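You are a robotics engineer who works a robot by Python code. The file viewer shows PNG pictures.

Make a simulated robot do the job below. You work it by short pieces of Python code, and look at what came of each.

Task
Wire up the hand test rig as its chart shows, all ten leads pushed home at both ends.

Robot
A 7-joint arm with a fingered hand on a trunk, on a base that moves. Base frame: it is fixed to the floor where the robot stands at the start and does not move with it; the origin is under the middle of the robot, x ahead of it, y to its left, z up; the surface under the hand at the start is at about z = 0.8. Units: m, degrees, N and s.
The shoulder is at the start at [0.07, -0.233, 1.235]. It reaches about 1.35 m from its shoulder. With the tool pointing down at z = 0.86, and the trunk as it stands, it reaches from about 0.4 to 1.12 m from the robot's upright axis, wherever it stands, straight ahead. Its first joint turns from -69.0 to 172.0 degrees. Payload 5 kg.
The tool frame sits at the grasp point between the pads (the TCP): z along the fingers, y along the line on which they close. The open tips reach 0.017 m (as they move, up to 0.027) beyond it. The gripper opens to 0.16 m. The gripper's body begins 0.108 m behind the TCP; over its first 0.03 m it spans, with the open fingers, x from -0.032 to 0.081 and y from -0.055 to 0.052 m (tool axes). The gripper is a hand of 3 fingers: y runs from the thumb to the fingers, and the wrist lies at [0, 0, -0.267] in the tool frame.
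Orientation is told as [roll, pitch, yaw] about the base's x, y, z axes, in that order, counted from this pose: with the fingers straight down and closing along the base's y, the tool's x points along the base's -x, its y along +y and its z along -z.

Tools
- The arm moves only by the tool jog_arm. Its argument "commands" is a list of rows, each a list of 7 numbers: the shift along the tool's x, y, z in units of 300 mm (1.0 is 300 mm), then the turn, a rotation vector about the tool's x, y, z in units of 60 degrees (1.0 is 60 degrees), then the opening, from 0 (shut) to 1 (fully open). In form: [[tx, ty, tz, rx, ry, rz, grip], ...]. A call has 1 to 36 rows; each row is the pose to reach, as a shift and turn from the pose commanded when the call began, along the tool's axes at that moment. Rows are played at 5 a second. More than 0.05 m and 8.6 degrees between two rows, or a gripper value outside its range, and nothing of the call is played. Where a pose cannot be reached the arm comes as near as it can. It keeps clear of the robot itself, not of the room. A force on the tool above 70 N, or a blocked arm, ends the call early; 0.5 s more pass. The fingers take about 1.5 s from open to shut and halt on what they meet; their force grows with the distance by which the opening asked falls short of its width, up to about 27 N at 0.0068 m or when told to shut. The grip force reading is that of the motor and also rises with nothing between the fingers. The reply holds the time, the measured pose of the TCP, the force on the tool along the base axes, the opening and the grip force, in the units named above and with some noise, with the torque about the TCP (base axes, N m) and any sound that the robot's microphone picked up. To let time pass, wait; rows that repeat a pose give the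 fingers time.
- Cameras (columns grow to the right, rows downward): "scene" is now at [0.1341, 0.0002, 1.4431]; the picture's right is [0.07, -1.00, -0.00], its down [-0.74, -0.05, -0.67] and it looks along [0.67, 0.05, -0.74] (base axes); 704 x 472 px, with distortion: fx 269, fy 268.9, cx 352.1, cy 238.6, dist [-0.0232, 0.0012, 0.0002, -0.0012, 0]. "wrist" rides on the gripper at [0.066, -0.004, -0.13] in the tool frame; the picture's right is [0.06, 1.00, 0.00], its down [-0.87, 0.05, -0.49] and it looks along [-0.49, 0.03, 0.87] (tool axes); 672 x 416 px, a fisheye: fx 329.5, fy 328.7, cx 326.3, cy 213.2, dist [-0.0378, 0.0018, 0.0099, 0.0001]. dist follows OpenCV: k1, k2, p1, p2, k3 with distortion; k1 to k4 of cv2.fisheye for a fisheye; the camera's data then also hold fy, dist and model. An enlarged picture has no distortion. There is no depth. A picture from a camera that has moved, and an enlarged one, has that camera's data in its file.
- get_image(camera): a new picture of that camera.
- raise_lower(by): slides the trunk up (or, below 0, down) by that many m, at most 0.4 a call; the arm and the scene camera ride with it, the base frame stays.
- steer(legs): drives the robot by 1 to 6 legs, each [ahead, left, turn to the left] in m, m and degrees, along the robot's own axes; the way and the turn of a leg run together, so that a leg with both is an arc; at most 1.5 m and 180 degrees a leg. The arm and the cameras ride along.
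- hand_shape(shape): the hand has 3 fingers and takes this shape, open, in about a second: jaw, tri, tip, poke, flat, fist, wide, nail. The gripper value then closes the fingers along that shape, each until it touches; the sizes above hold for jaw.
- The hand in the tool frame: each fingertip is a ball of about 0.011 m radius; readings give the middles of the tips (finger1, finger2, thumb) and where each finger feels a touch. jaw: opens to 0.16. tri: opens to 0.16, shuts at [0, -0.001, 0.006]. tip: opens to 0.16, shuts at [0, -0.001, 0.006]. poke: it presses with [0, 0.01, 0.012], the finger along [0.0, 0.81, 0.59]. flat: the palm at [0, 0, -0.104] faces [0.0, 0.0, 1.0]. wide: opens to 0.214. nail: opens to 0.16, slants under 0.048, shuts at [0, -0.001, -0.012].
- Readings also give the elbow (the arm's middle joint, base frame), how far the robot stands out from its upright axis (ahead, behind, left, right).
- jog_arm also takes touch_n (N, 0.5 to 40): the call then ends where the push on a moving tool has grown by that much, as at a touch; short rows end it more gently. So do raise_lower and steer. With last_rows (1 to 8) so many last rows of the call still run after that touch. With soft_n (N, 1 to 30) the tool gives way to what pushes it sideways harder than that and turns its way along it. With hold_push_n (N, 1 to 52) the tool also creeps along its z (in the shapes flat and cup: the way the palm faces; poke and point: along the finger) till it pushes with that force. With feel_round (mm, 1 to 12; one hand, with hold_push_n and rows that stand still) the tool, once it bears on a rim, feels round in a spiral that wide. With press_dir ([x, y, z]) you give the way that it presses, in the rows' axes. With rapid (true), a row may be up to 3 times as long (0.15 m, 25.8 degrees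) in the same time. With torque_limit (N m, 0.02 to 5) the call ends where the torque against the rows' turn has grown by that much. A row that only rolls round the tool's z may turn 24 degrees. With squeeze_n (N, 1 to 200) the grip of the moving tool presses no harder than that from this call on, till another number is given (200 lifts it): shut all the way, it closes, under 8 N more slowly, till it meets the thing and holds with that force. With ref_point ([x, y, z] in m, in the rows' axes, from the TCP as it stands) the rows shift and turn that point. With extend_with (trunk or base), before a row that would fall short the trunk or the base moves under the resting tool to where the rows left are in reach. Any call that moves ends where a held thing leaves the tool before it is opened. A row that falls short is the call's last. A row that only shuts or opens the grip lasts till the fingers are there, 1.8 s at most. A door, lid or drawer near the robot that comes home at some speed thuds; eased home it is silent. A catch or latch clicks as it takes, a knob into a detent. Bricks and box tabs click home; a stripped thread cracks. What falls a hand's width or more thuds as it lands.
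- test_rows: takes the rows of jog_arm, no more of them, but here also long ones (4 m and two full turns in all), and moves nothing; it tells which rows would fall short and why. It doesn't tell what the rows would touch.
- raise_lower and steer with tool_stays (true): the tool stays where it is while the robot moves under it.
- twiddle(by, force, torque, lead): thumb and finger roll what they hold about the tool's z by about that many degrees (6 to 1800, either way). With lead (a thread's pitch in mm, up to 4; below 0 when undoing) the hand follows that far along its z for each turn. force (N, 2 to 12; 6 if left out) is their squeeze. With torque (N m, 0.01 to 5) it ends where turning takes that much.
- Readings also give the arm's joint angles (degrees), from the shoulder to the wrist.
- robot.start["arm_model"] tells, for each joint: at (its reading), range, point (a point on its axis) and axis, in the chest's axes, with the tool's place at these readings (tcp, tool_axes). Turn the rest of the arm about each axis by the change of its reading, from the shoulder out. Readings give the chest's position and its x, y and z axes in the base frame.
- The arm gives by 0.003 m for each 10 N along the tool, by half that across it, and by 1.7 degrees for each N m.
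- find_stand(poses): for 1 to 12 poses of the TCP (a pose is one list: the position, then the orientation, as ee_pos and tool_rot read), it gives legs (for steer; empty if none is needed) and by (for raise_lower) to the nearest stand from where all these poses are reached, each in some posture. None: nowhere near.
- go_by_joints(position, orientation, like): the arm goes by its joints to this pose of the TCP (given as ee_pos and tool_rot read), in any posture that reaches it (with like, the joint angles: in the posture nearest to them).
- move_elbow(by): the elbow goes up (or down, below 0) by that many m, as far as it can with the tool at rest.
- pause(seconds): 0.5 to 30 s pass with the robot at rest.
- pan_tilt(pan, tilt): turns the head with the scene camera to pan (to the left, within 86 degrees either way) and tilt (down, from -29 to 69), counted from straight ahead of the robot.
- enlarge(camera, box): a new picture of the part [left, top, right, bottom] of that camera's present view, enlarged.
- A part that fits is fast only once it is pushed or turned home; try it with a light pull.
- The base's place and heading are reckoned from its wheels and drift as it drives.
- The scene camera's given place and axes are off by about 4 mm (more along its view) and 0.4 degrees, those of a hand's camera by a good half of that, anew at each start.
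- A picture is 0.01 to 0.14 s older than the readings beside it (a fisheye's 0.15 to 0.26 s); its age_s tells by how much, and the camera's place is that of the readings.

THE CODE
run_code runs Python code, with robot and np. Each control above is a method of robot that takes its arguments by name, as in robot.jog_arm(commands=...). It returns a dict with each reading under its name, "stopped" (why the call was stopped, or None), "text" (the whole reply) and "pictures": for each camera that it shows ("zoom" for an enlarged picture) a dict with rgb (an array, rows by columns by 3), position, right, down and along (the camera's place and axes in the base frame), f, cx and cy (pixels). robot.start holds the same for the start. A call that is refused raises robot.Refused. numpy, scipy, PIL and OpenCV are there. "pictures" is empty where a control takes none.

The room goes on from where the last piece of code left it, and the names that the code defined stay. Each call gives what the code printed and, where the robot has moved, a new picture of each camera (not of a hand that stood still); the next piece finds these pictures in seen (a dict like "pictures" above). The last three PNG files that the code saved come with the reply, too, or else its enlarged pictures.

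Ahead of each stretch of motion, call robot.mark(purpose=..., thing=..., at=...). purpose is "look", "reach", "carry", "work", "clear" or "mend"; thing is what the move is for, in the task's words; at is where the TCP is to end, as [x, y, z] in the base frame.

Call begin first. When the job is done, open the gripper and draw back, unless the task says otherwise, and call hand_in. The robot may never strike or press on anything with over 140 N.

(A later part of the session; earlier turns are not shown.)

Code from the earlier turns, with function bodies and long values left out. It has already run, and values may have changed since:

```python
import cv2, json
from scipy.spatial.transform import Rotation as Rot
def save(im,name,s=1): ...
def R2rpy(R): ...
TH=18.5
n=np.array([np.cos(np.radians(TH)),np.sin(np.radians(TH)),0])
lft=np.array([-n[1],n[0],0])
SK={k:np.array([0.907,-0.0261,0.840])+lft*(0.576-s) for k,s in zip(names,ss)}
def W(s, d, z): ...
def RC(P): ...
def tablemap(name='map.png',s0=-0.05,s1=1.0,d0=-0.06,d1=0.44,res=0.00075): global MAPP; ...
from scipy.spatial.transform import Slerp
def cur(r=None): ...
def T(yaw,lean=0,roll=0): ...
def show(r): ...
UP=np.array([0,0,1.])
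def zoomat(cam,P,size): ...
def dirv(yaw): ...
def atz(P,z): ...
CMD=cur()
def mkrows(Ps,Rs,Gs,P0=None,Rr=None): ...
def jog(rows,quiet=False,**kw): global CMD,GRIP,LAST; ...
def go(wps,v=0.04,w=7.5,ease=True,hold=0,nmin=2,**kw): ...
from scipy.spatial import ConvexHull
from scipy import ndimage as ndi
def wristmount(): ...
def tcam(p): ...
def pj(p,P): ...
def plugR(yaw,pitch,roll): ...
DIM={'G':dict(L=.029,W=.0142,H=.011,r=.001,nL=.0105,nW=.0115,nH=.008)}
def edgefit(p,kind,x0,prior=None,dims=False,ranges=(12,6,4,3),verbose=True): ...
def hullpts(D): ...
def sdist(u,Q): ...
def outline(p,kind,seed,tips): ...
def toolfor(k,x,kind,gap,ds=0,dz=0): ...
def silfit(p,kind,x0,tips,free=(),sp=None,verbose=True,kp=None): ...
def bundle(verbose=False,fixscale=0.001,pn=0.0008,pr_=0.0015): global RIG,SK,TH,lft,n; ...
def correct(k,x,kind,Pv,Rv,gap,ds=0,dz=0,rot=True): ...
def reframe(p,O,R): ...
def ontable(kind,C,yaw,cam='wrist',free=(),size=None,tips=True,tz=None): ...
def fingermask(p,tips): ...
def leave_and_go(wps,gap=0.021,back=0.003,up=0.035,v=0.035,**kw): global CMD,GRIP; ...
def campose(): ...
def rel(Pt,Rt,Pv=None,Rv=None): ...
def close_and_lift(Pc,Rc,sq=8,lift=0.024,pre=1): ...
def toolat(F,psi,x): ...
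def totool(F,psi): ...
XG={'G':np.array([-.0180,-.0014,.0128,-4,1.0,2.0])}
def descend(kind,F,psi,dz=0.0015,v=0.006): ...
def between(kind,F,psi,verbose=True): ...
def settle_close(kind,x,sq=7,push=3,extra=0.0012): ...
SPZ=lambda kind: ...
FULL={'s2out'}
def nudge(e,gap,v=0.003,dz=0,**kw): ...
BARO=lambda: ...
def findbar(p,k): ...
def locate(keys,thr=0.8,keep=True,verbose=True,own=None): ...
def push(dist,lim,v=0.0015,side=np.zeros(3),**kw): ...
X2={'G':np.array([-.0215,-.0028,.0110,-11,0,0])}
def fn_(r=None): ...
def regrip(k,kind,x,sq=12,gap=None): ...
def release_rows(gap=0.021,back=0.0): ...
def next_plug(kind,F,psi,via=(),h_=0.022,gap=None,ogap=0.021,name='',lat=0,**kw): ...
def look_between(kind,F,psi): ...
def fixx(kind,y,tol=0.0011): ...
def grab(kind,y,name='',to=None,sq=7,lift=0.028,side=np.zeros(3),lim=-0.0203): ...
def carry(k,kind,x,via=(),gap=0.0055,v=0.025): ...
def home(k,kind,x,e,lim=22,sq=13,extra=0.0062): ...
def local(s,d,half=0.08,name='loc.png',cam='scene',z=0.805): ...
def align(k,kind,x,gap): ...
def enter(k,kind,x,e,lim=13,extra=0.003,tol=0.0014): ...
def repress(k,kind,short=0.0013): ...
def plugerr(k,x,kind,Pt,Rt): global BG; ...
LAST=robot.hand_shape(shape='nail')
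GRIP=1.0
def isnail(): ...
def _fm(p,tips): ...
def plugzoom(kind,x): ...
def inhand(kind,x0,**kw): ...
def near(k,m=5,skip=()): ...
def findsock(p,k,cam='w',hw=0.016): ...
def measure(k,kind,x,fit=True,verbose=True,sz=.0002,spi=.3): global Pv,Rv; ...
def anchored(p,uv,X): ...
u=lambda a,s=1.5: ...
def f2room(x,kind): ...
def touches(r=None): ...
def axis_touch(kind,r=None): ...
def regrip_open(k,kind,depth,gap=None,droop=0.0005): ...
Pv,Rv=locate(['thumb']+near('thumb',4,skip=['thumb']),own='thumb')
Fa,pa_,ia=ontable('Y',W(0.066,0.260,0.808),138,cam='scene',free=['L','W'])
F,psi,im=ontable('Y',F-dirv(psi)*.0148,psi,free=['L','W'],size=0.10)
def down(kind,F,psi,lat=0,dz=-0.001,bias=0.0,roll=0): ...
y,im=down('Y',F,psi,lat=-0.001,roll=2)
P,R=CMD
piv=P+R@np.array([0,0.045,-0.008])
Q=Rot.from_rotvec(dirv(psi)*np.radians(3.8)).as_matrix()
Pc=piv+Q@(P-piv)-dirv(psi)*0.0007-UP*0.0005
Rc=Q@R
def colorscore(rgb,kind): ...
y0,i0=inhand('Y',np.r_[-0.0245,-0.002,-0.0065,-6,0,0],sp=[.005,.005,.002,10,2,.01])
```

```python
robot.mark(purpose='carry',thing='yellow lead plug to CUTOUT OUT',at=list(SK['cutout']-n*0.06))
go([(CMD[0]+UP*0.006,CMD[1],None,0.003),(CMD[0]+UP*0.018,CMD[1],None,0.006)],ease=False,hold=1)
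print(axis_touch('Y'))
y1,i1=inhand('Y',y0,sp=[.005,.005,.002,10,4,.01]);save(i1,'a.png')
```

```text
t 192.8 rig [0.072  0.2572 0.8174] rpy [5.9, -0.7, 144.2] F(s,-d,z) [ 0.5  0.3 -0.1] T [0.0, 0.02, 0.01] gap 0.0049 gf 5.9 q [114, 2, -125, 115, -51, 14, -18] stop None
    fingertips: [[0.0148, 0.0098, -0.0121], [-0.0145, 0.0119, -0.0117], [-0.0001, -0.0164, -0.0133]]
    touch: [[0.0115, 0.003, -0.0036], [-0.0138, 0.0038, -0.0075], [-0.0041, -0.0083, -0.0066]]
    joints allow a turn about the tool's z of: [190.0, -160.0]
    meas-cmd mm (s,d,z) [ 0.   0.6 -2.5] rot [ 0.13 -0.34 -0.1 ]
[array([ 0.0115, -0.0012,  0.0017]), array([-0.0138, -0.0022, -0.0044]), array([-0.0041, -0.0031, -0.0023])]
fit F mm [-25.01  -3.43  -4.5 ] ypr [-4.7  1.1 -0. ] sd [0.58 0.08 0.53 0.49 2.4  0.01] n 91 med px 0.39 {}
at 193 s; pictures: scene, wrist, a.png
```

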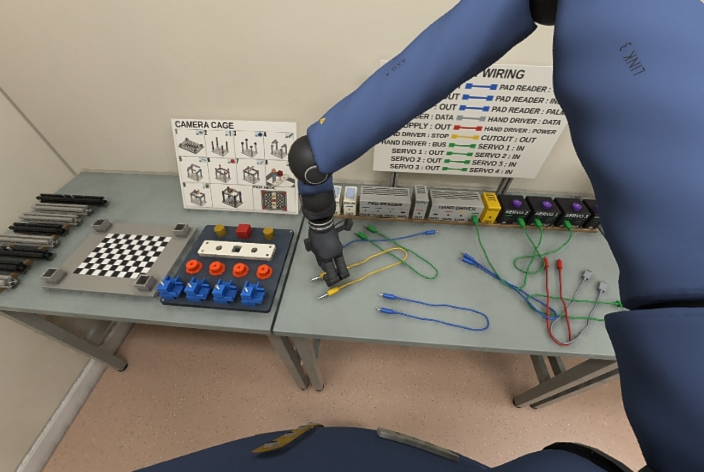

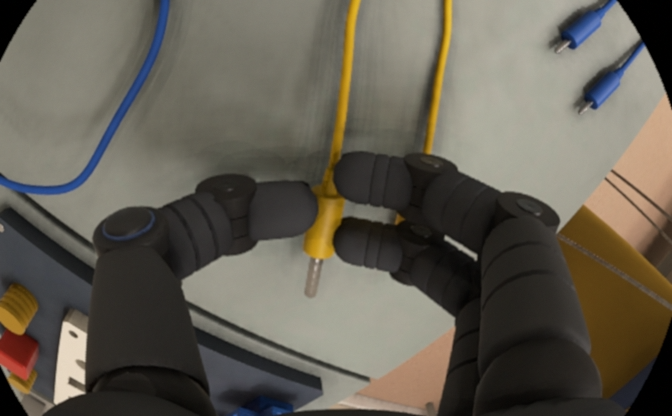

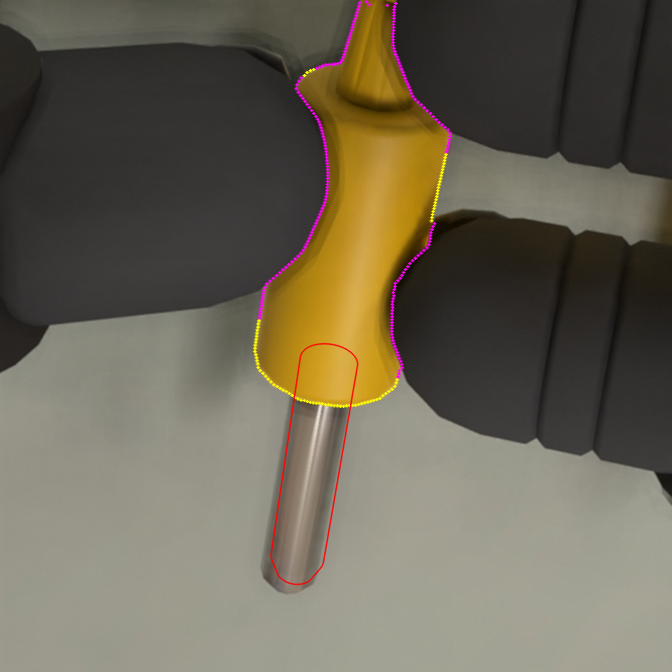

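```python
def pintip(p,kind,x,win=28):
    D=DIM[kind];Rp=plugR(*x[3:6]);Xl=np.array([D['nL']-D['nW']/2,0,0]);X=x[:3]+Rp@Xl
    u=pj(p,X);ub=pj(p,x[:3]);a=(u-ub)/np.linalg.norm(u-ub);b=np.array([-a[1],a[0]]);r=D['nW']/2*p['f']/((X-p['position'])@p['along'])
    g=cv2.GaussianBlur(p['rgb'].astype(np.float32),(0,0),1.2);gx=np.gradient(g,axis=1);gy=np.gradient(g,axis=0)
    an=np.radians(np.linspace(-90,90,25));N=[np.cos(t)*a+np.sin(t)*b for t in an];Pn=[r*v for v in N]
    Ls=min(3*r,np.linalg.norm(u-ub)-DIM[kind]['W']/D['nW']*r*0.75)
    for t in np.linspace(0.15,1,8)*max(Ls,1):
        for sg in (1,-1): N.append(sg*b);Pn.append(sg*r*b-a*t)
    N=np.array(N);Pn=np.array(Pn);dd=np.arange(-win,win+.1,1.0);U=np.stack(np.meshgrid(dd,dd),-1).reshape(-1,2)+u
    Q=U[:,None]+Pn[None];S=lambda im: np.stack([ndi.map_coordinates(im[...,c],[Q[...,1],Q[...,0]],order=1,mode='nearest') for c in range(3)],-1)
    gn=np.linalg.norm(S(gx)*N[None,:,0,None]+S(gy)*N[None,:,1,None],axis=-1);sc=np.sqrt(gn).mean(1);j=sc.argmax()
    return Xl,U[j],sc[j]/np.median(sc)
def inhand2(kind,x0,sp=(.005,.005,.001,10,4,.01),verbose=True):
    p=tcam(plugzoom(kind,np.array(x0,float)));y,im=silfit(p,kind,x0,LAST['fingertips'],sp=sp,verbose=False)
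    Xl,uv,q=pintip(p,kind,y);print('pin',uv.round(),'pred',pj(p,y[:3]+plugR(*y[3:6])@Xl).round(),'q %.2f'%q)
    return silfit(p,kind,np.r_[y[:2],x0[2],y[3:]],LAST['fingertips'],sp=sp,kp=[(Xl,uv)],verbose=verbose)
y1,i1=inhand2('Y',np.r_[y1[:2],-0.0042,y1[3:]]);save(i1,'a.png')
Pt,Rt=toolfor('cutout',np.r_[y1[:5],-10],'Y',0.008);print(RC(Pt),R2rpy(Rt),(Rt@np.array([0,1,0]))[2])
```

```text
pin [293. 576.] pred [301. 565.] q 2.54
fit F mm [-25.6   -3.71  -4.1 ] ypr [-5.8 -2.1 -0. ] sd [0.33 0.05 0.41 0.15 0.32 0.01] n 90 med px 0.60 {}
[0.5733 0.0637 0.8359] [10.1607  1.0247 23.413 ] 0.17638186709388395
at 193 s; pictures: a.png
```

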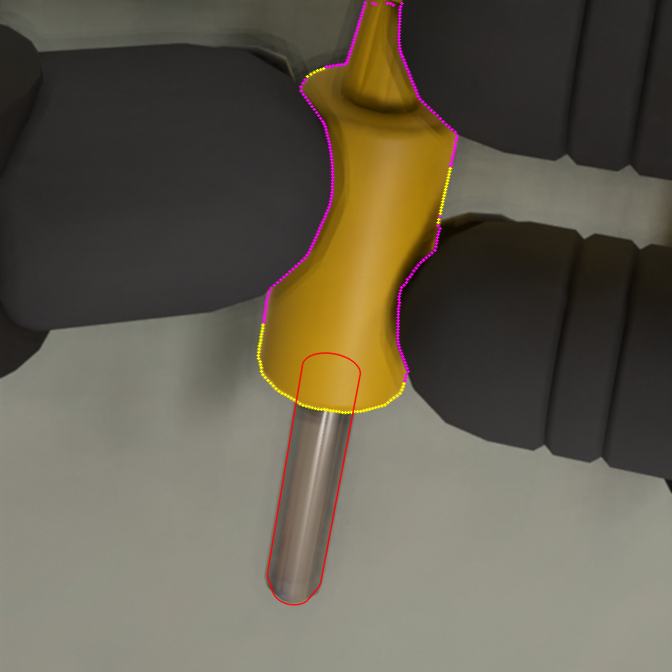

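```python
X2['Y']=np.array([-0.0268,-0.003,-0.0122,-6.5,0,-15.])
def measure(k,kind,x,fit=True,verbose=True,sz=.0002,spi=.3,pin=False):
    global Pv,Rv
    Pv,Rv=locate([k]+near(k,4,skip=[k]),thr=0.8,own=k,verbose=verbose)
    if pin: y,im=inhand2(kind,x,sp=[.003,.003,sz,3,3,.01])
    else: y,im=inhand(kind,x,sp=[.003,.003,sz,3,spi,1.0 if not DIM[kind].get('round') else .01])
    e,ypr=plugerr(k,y,kind,Pv,Rv)
    return y,e,im
def carry(k,kind,x,via=(),gap=0.0065,v=0.03,**kw):
    Pt,Rt=toolfor(k,x,kind,gap);Pt,Rt=rel(Pt,Rt)
    go(list(via)+[(Pt-n*0.018+UP*0.003,Rt,None),(Pt,Rt,None,0.008)],v=v,hold=1)
    if LAST['stopped']: return x,None,None
    return measure(k,kind,x,**kw)
x=np.r_[y1[:5],-15.]
x,e,im=carry('cutout','Y',x,via=[(W(0.12,0.24,0.86),T(130,0,6),None,0.02),(W(0.50,0.135,0.865),T(35,0,14),None)],pin=True,sz=.0004)
save(im,'a.png');print(axis_touch('Y'))
```

```text
t 198.7 rig [0.5747 0.0636 0.8389] rpy [15.4, 0.1, 23.3] F(s,-d,z) [-0.9 -0.3 -0.1] T [-0.01, 0.02, 0.0] gap 0.0049 gf 5.6 q [109, 58, -122, 100, -63, 19, 37] stop None
    fingertips: [[0.0148, 0.0098, -0.0121], [-0.0145, 0.0119, -0.0117], [-0.0001, -0.0164, -0.0133]]
    touch: [[0.011, 0.0027, -0.0033], [-0.0129, 0.004, -0.005], [-0.0028, -0.0079, -0.006]]
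    joints allow a turn about the tool's z of: [140.0, -210.0]
    meas-cmd mm (s,d,z) [1.5 0.3 1.6] rot [ 0.07 -0.31 -0.34]
  seen cutout s2in bar:s2in bar:s1in | shift [ 1.5 -0.7 -1.7] res 4.3
pin [296. 562.] pred [305. 555.] q 1.82
fit F mm [-25.92  -3.92  -4.15] ypr [ -6.3  -2.8 -15. ] sd [0.22 0.05 0.28 0.14 0.32 0.01] n 80 med px 0.48 {}
nose tip off socket (s,gap,z) mm [4.34 6.62 2.71] plug ypr [-0.8 -0.9  0.2] | body gap if level with socket 34.69
[array([ 0.011 , -0.0016,  0.002 ]), array([-0.0129, -0.0012, -0.0006]), array([-0.0028, -0.0027, -0.0016])]
at 199 s; pictures: scene, wrist, a.png
```

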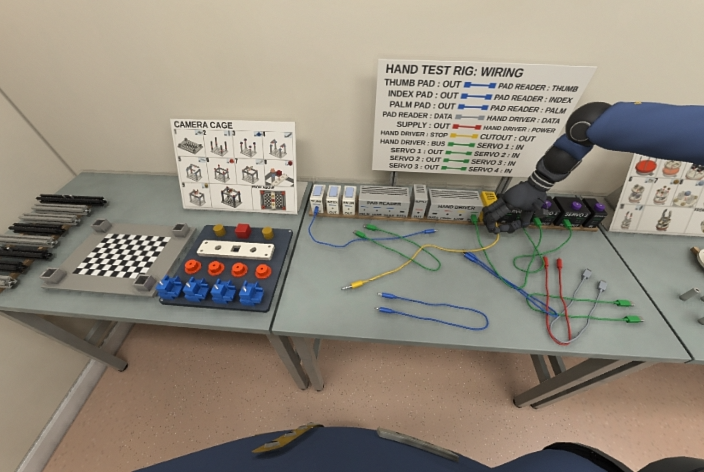

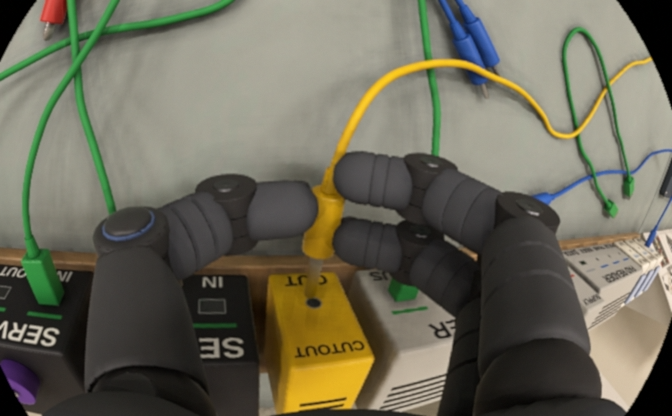

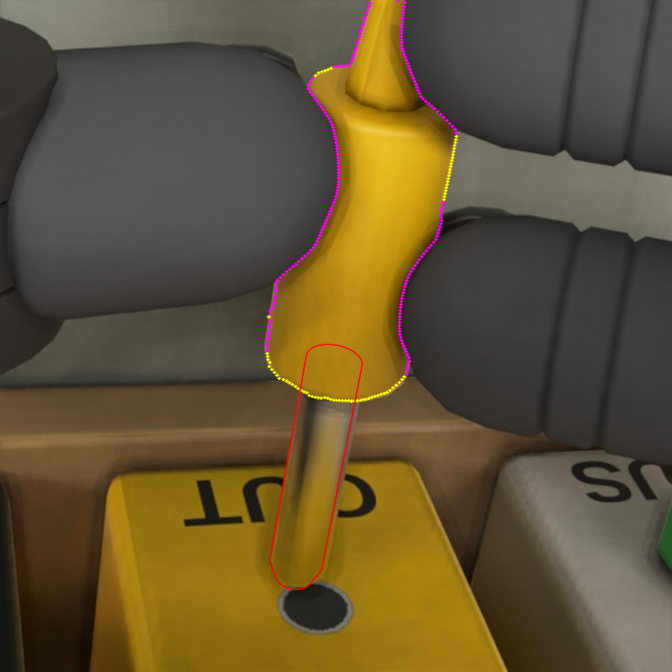

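```python
robot.mark(purpose='work',thing='yellow plug into CUTOUT OUT',at=list(CMD[0]+n*0.036))
Pc,Rc,ang=align('cutout','Y',x,0.003)
go([(Pc,Rc,None)],v=0.003,ease=False,hold=1)
x,e,im=measure('cutout','Y',x,pin=True,sz=.0004);save(im,'a.png')
```

```text
t 199.8 rig [0.5691 0.0602 0.8357] rpy [15.4, 0.1, 23.3] F(s,-d,z) [-1.   0.1  0.4] T [0.01, -0.02, 0.03] gap 0.0049 gf 6.4 q [108, 57, -122, 99, -63, 19, 37] stop None
    fingertips: [[0.0148, 0.0098, -0.0121], [-0.0145, 0.0119, -0.0117], [-0.0001, -0.0164, -0.0133]]
    touch: [[0.0119, 0.0033, -0.0043], [-0.0127, 0.0035, -0.006], [-0.0029, -0.0073, -0.0054]]
    joints allow a turn about the tool's z of: [140.0, -210.0]
    meas-cmd mm (s,d,z) [0.3 0.5 1.1] rot [ 0.07 -0.31 -0.34]
  seen cutout bar:s1in | shift [ 0.5 -1.1  0.7] res 0.2
pin [300. 555.] pred [304. 550.] q 2.41
fit F mm [-25.86  -3.85  -4.06] ypr [ -6.2  -2.4 -15. ] sd [0.23 0.05 0.29 0.15 0.31 0.01] n 79 med px 0.58 {}
nose tip off socket (s,gap,z) mm [-1.78  3.3   1.53] plug ypr [-0.6 -0.6  0.2] | body gap if level with socket 32.14
at 200 s; pictures: scene, wrist, a.png
```

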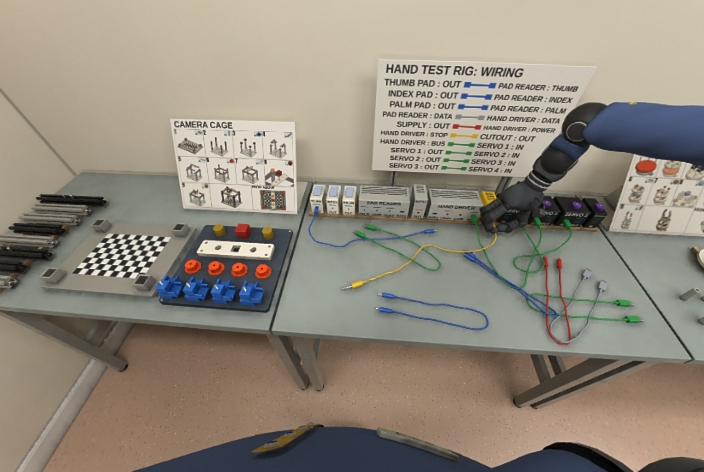

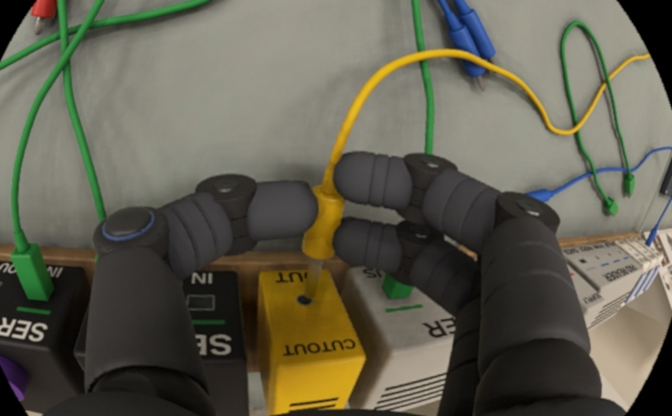

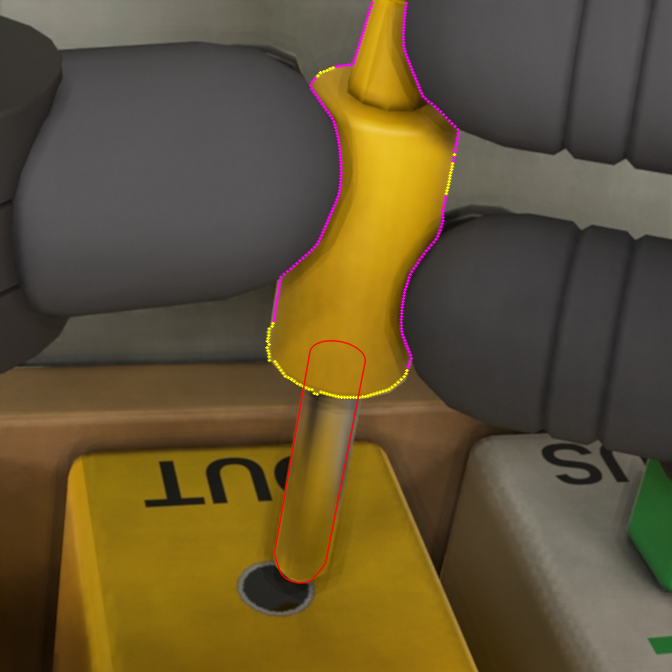

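```python
Pc=CMD[0]-lft*0.0016-UP*0.0008+n*0.0015
go([(Pc,CMD[1],None,0.002),(Pc+n*0.004,CMD[1],None,0.002),(Pc+n*0.015,CMD[1],None,0.003)],ease=False,touch_n=4.5,squeeze_n=9)
x,e,im=measure('cutout','Y',x,sz=.0004);save(im,'a.png')
```

```text
t 201.5 rig [0.5702 0.0462 0.8352] rpy [15.5, 0.2, 23.2] F(s,-d,z) [ 1.  -4.1  0. ] T [0.03, -0.01, -0.05] gap 0.0038 gf 8.4 q [108, 56, -123, 97, -62, 20, 37] stop None
    fingertips: [[0.0148, 0.0098, -0.0121], [-0.0145, 0.0119, -0.0117], [-0.0001, -0.0164, -0.0133]]
    touch: [[0.013, 0.0028, -0.0031], [-0.0128, 0.0042, -0.0057], [-0.0038, -0.0082, -0.0047]]
    joints allow a turn about the tool's z of: [140.0, -210.0]
    meas-cmd mm (s,d,z) [-0.3  3.   1.4] rot [ 0.12 -0.18 -0.44]
  seen rdata bar:rdata rindex | shift [-0.3  0.3  0.5] res 0.9
fit F mm [-26.95  -3.88  -4.06] ypr [ -6.   -2.4 -15. ] sd [0.57 0.09 0.4  0.32 0.3  0.01] n 36 med px 0.35 {}
nose tip off socket (s,gap,z) mm [ -2.68 -11.71  -0.09] plug ypr [-0.4 -0.4  0.4] | body gap if level with socket 18.20
at 202 s; pictures: scene, wrist, a.png
```

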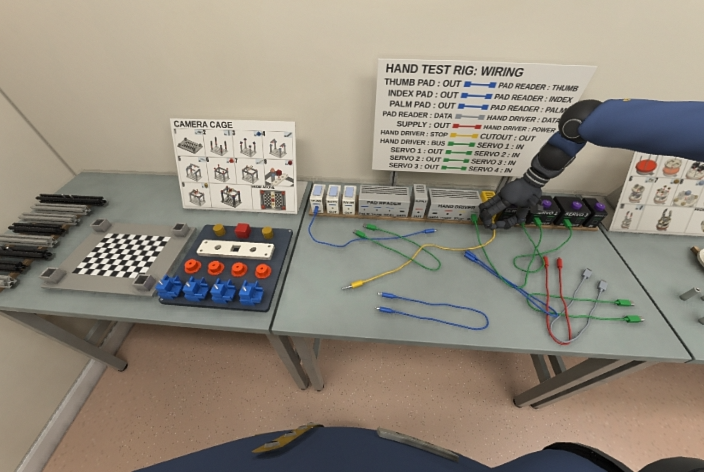

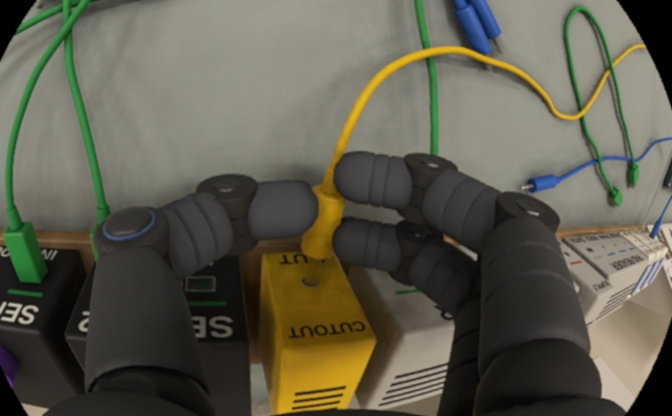

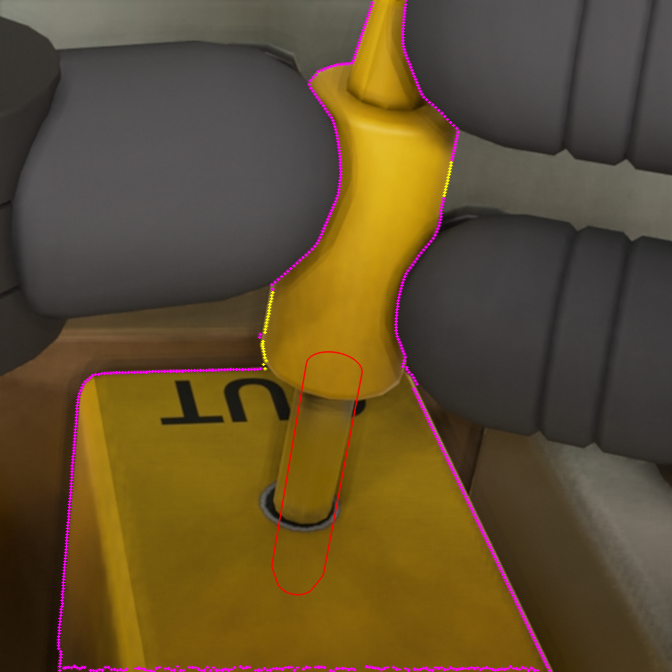

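```python
x=np.array([-0.02586,-0.00385,-0.00406,-6.2,-2.4,-15.])
push(0.0205,11,v=0.003,hold=1,side=-lft*0.0005)
def overlay(kind,x):
    p=tcam(plugzoom(kind,x));D=DIM[kind];Rp=plugR(*x[3:6]);im=np.ascontiguousarray(p['rgb']).copy()
    u=pj(p,x[:3]+hullpts(dict(D,r=0))@Rp.T);cv2.polylines(im,[np.round(u[ConvexHull(u).vertices]*16).astype(np.int32)],True,(255,0,0) if kind!='R' else (0,255,255),1,cv2.LINE_AA,4)
    return im
save(overlay('Y',x),'a.png')
```

```text
t 203.3 rig [0.5708 0.0275 0.8365] rpy [15.5, 0.2, 23.3] F(s,-d,z) [-1.  -9.5  0.9] T [0.04, -0.06, 0.0] gap 0.0037 gf 8.9 q [108, 54, -123, 94, -62, 22, 35] stop None
    fingertips: [[0.0154, 0.0106, -0.0117], [-0.0154, 0.0117, -0.0114], [0.0003, -0.016, -0.0129]]
    touch: [[0.0097, 0.0036, -0.0043], [-0.0132, 0.0045, -0.006], [-0.0045, -0.0083, -0.0055]]
    joints allow a turn about the tool's z of: [140.0, -210.0]
    meas-cmd mm (s,d,z) [-0.1  4.8  2.7] rot [ 0.12 -0.18 -0.34]
at 204 s; pictures: scene, wrist, a.png
```

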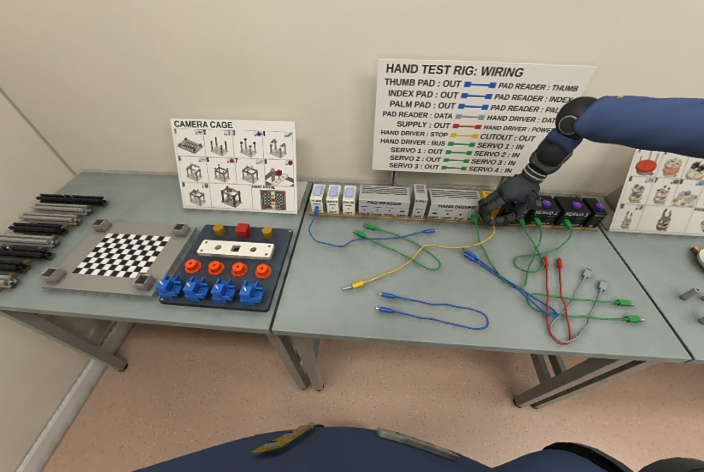

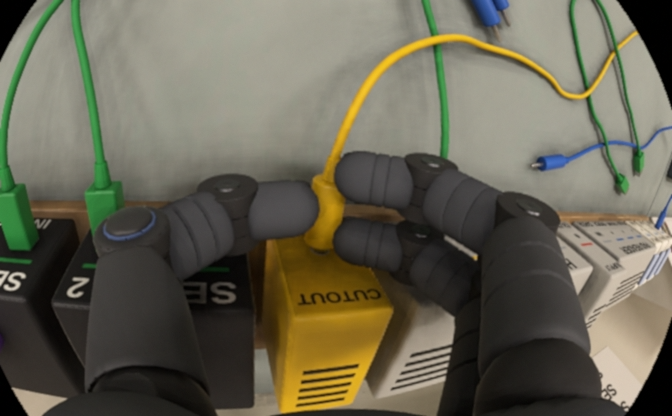

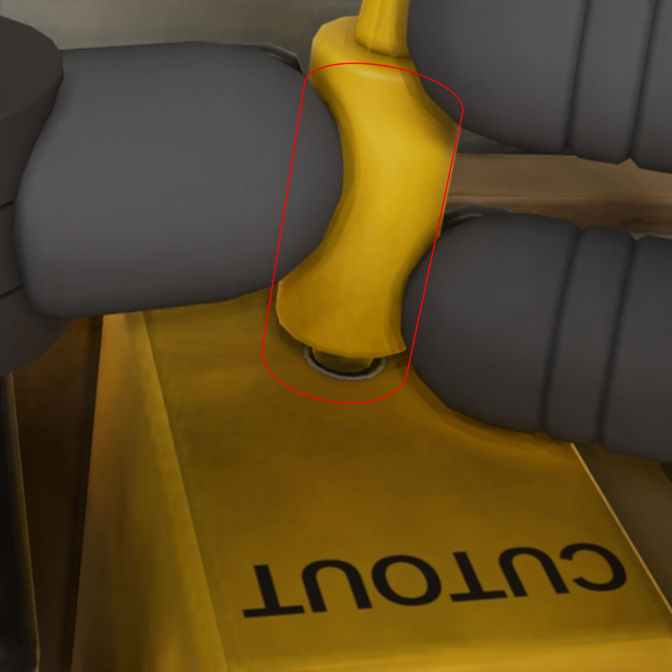

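```python
def shift_grip(kind,x,gap=None,extra=0.0008):
    """open a little and move so that the plug (now at x in the tool) comes to X2"""
    gap=gap or DIM[kind]['W']+0.0055
    base=CMD[0]-n*max(0,fn_())*0.00022;R=CMD[1];X=X2[kind].copy();X[5]=x[5]
    Rw=R@plugR(*x[3:6]);Rm=cur()[1];Rt=np.array([n,lft,UP]).T@plugR(*X[3:6]).T;Rc=(Rt@Rm.T)@R
    Pc=base+R@x[:3]-Rc@X[:3]-n*extra;Rh=Slerp([0,1],Rot.from_matrix([R,Rc]))(0.5).as_matrix();g=gap/.16
    jog(mkrows([base,base,(base+Pc)/2,Pc,Pc],[R,R,Rh,Rc,Rc],[g]*5))
    return inhand(kind,X,sp=[.005,.005,.001,3,1,.01 if DIM[kind].get('round') else 1])
y,im=shift_grip('Y',np.array([-0.0206,-0.0033,-0.0041,-6.2,-2.4,-15]));save(im,'a.png')
```

```text
t 205.1 rig [0.5693 0.0335 0.8274] rpy [14.6, -1.5, 24.1] F(s,-d,z) [-0.  -0.1  0.2] T [0.0, -0.04, 0.01] gap 0.0201 gf 0.1 q [107, 55, -123, 97, -61, 18, 36] stop None
    fingertips: [[0.0145, 0.0214, -0.0113], [-0.0147, 0.0215, -0.012], [0.0004, -0.0216, -0.0132]]
    touch: [-, [-0.0153, 0.0445, -0.0082], -]
    joints allow a turn about the tool's z of: [140.0, -210.0]
    meas-cmd mm (s,d,z) [-0.7  1.9  2.4] rot [-0.22 -0.14  0.17]
fit F mm [-27.56  -4.11 -11.49] ypr [ -7.5  -0.2 -15. ] sd [0.26 0.14 0.58 0.4  0.94 0.01] n 95 med px 0.63 {}
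at 205 s; pictures: scene, wrist, a.png
```

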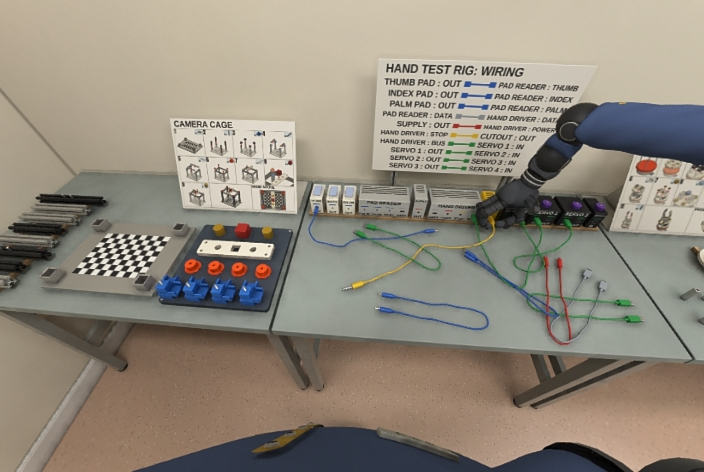

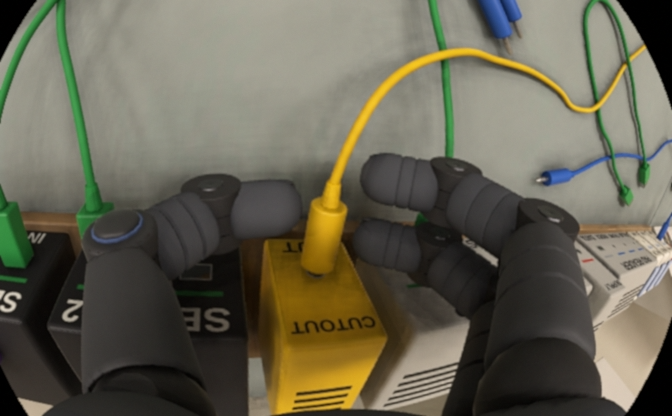

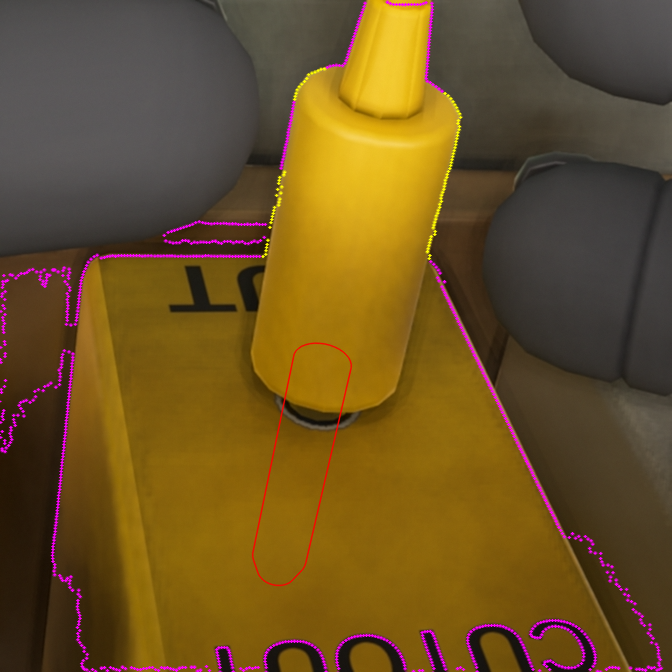

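```python
Pc=CMD[0]+UP*0.001+n*0.0017
jog(mkrows([Pc],[CMD[1]],[0]),squeeze_n=14)
push(0.0115,18,v=0.002,hold=1)
y,im=inhand('Y',y+[0.001,0,0,0,0,0],sp=[.005,.005,.001,3,1,.01]);save(np.hstack([im,overlay('Y',y)]),'a.png')
```

```text
t 205.7 rig [0.5697 0.0324 0.8281] rpy [14.6, -1.5, 24.1] F(s,-d,z) [-0.6 -0.8  0.8] T [0.05, -0.03, 0.02] gap 0.01 gf 0.2 q [107, 55, -123, 96, -61, 19, 36] stop None
    fingertips: [[0.0152, 0.0157, -0.0122], [-0.0146, 0.0149, -0.0111], [-0.0003, -0.0165, -0.0122]]
    touch: [-, [-0.0134, 0.0058, -0.012], [-0.0002, -0.0074, -0.0122]]
    joints allow a turn about the tool's z of: [140.0, -210.0]
    meas-cmd mm (s,d,z) [-0.3  2.5  2.1] rot [-0.22 -0.14  0.17]
t 207.2 rig [0.5701 0.0244 0.8275] rpy [14.6, -1.7, 23.8] F(s,-d,z) [ -1.1 -15.    2.1] T [0.0, -0.19, -0.08] gap 0.0069 gf 13.4 q [107, 54, -122, 95, -61, 19, 35] stop None
    fingertips: [[0.015, 0.0117, -0.0107], [-0.0147, 0.0143, -0.012], [-0.0001, -0.0174, -0.0137]]
    touch: [[0.0154, 0.0042, -0.012], [-0.0151, 0.0059, -0.0124], [-0.0011, -0.0083, -0.0133]]
    joints allow a turn about the tool's z of: [140.0, -210.0]
    heard: snap
    meas-cmd mm (s,d,z) [0.1 5.9 1.5] rot [-0.14 -0.32 -0.13]
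fit F mm [-23.33  -3.13 -11.36] ypr [ -7.   -0.2 -15. ] sd [0.44 0.8  0.98 1.85 1.   0.01] n 26 med px 0.45 {}
at 207 s; pictures: scene, wrist, a.png
```

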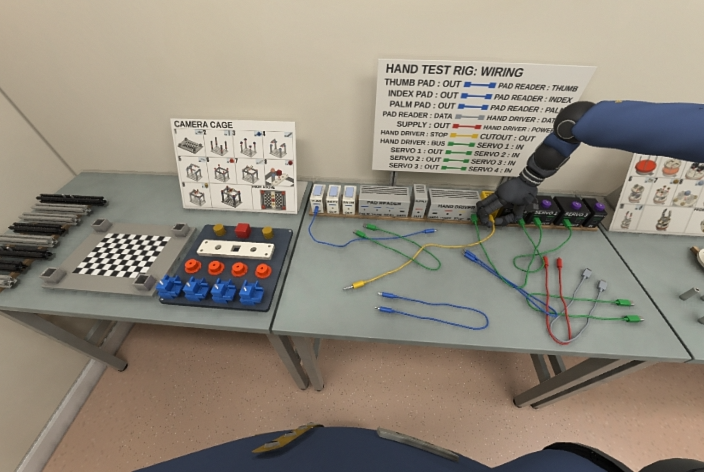

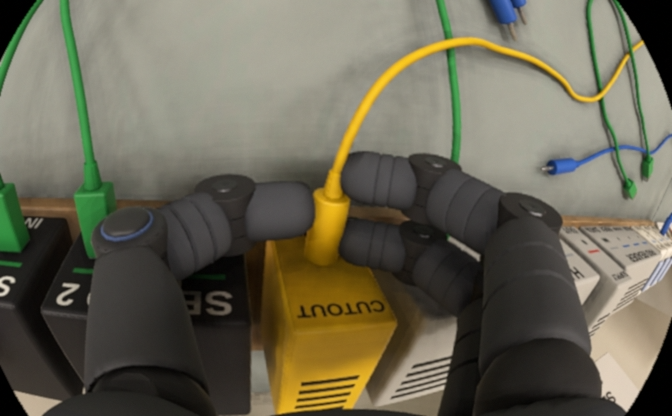

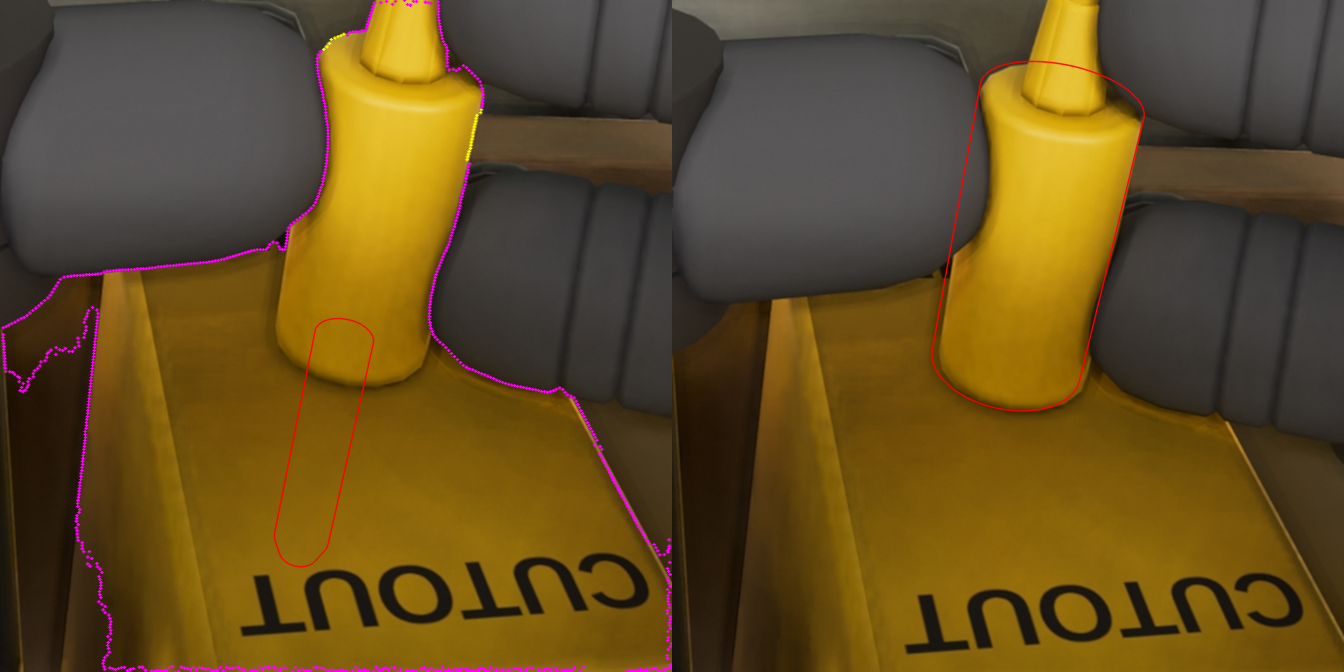

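```python
FULL.add('cutout');tablemap();local(0.26,0.13,0.15);local(0.60,0.25,0.17,'b.png');None
```

```text
at 207 s; pictures: map.png, loc.png, b.png
```

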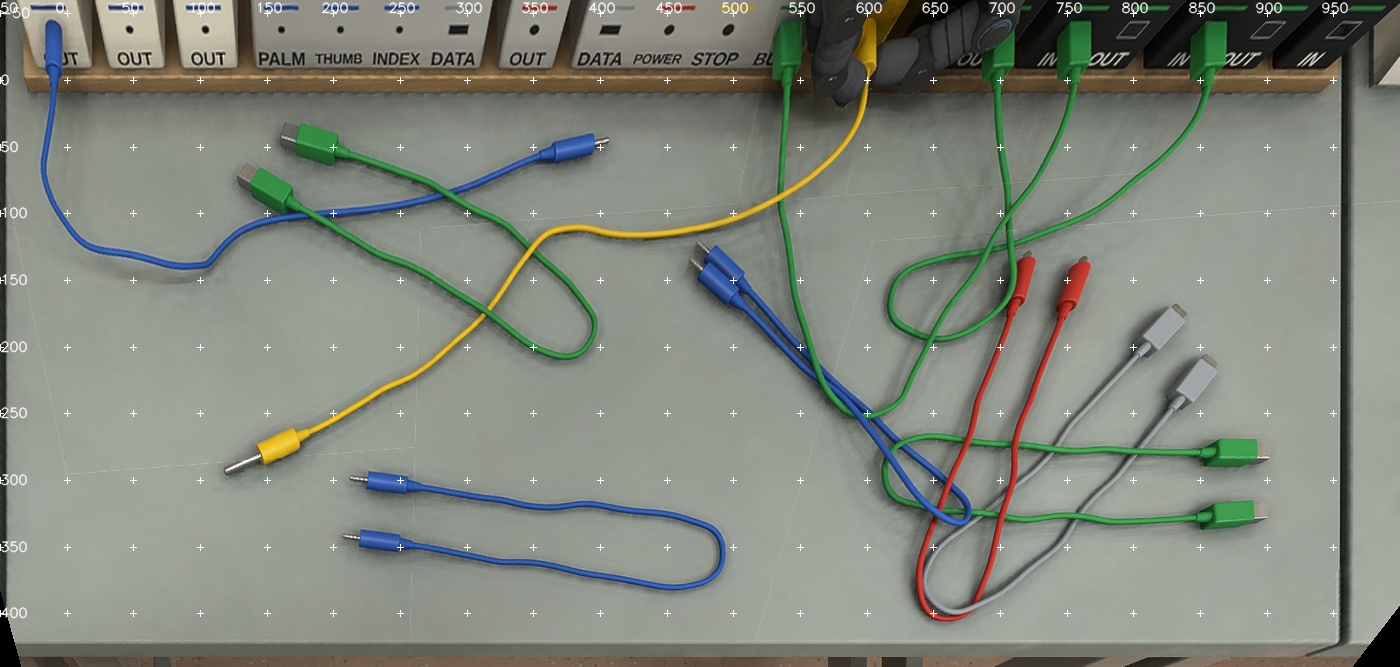

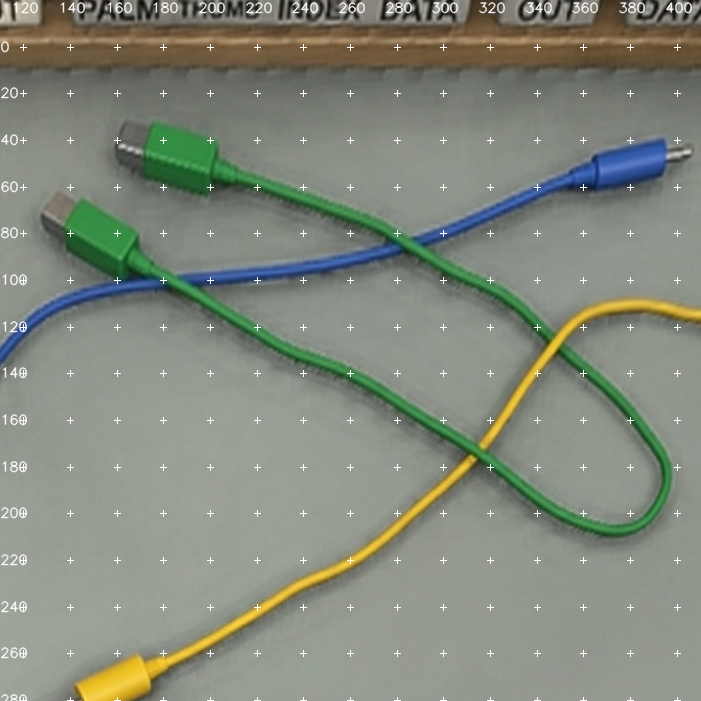

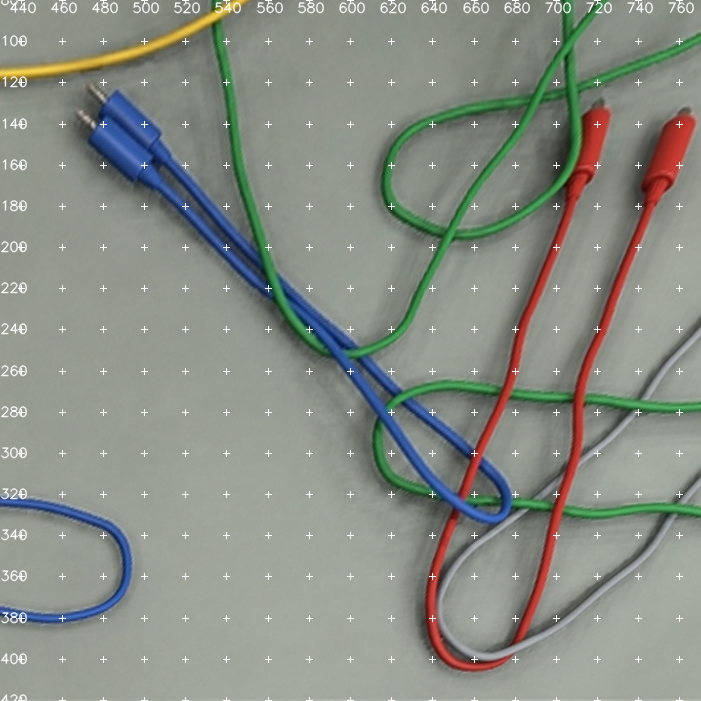

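```python
S0=W(0.2405,0.058,0.8199)
robot.mark(purpose='clear',thing='yellow plug in CUTOUT OUT',at=list(CMD[0]+UP*0.035))
robot.mark(purpose='reach',thing='green lead lying against the rig',at=list(S0))
leave_and_go([(W(0.50,0.06,0.88),T(TH+3,0,4),0.03),(atz(S0,0.878),T(TH),0.06)],gap=0.022,back=0,up=0.035)
LAST=robot.hand_shape(shape='jaw');GRIP=1.0;show(LAST)
a=zoomat('scene',SK['cutout'],0.12);save(a,'a.png');local(0.22,0.08,0.10,'b.png',cam='wrist');None
```

```text
t 210.7 rig [0.2381 0.0598 0.88  ] rpy [-0.2, -0.4, 17.0] F(s,-d,z) [ 0.9 -0.5 -0.2] T [0.01, -0.02, 0.0] gap 0.0588 gf 0.0 q [107, 25, -114, 104, -70, 11, 78] stop None
    fingertips: [[0.0154, 0.0409, -0.0033], [-0.0151, 0.0412, -0.0022], [-0.0006, -0.0412, -0.0049]]
    joints allow a turn about the tool's z of: [90.0, -260.0]
    meas-cmd mm (s,d,z) [-2.4  1.8  2. ] rot [-0.07 -0.44 -0.3 ]
t 211.6 rig [0.238  0.0597 0.88  ] rpy [0.0, -0.5, 17.1] F(s,-d,z) [0.6 1.1 0. ] T [0.02, 0.0, -0.03] gap 0.1595 gf 0.0 q [107, 25, -114, 104, -70, 11, 78] stop None
    fingertips: [[0.0155, 0.0896, 0.0067], [-0.0147, 0.0898, 0.0075], [0.0001, -0.091, 0.0059]]
at 212 s; pictures: scene, wrist, a.png, b.png
```

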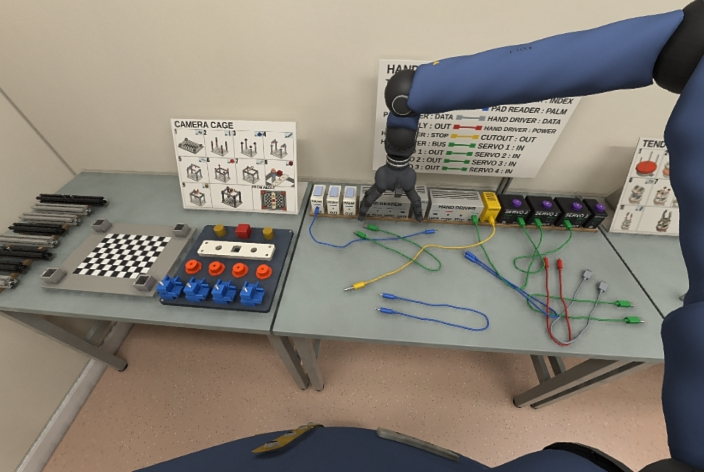

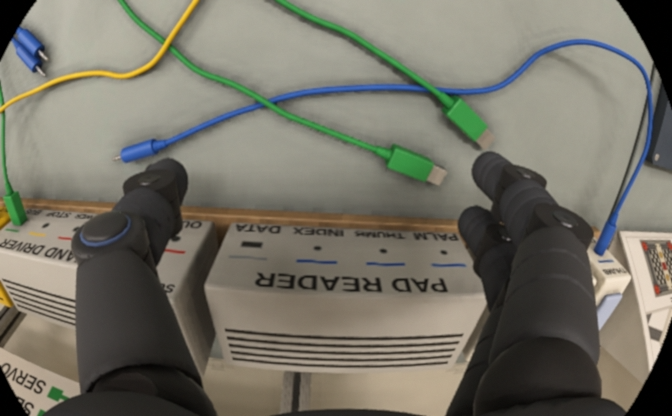

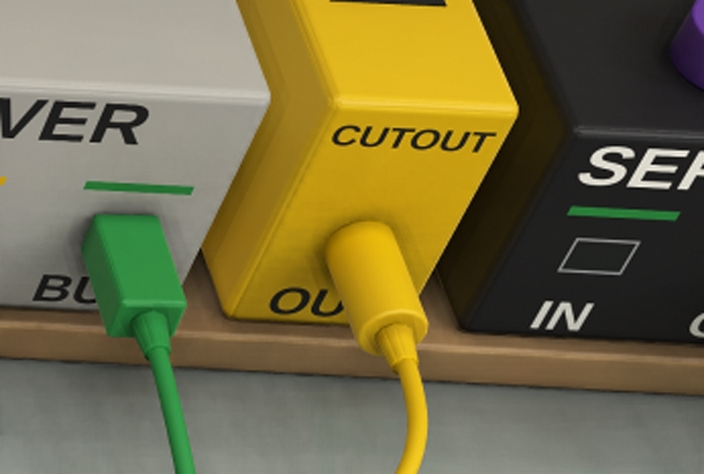

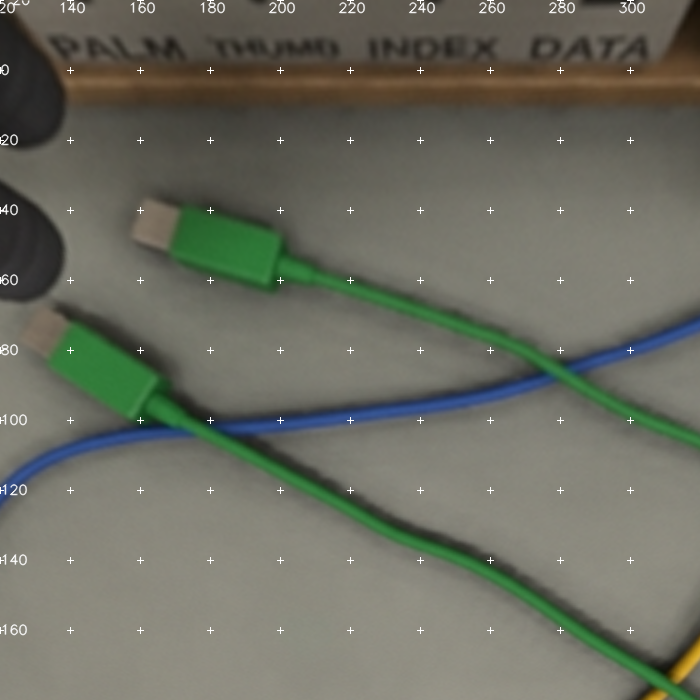

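```python
Pc,Rc=rel(W(0.2385,0.0595,0.8195),T(TH))
go([(Pc+UP*0.034,Rc,0.04,0.008),(Pc+UP*0.014,Rc,0.02,0.008),(Pc+UP*0.006,Rc,0.02,0.005)],ease=False,quiet=True)
go([(Pc-UP*0.002,Rc,0.02,0.003)],ease=False,touch_n=2)
local(0.22,0.08,0.10,'b.png',cam='wrist');None
```

```text
t 215.7 rig [0.2398 0.0551 0.8193] rpy [0.0, 0.1, 17.5] F(s,-d,z) [-0.8  0.6  0.9] T [-0.03, -0.04, -0.01] gap 0.0206 gf 0.0 q [103, 24, -116, 101, -68, 7, 76] stop stopped in row 3: the force on the tool changed by as much as was asked; the commanded pose now lies on the row's line, as far along as the tool got
    fingertips: [[0.0143, 0.0209, 0.0067], [-0.015, 0.0208, 0.0065], [-0.0002, -0.0221, 0.0047]]
    touch: [-, [-0.0179, 0.0196, 0.0188], [-0.0034, -0.0251, 0.0192]]
    joints allow a turn about the tool's z of: [100.0, -260.0]
    stopped in row 3: the force on the tool changed by as much as was asked; the commanded pose now lies on the row's line, as far along as the tool got
    meas-cmd mm (s,d,z) [ 0.2 -2.   0. ] rot [-0.   -0.37 -0.03]
at 216 s; pictures: scene, wrist, b.png
```

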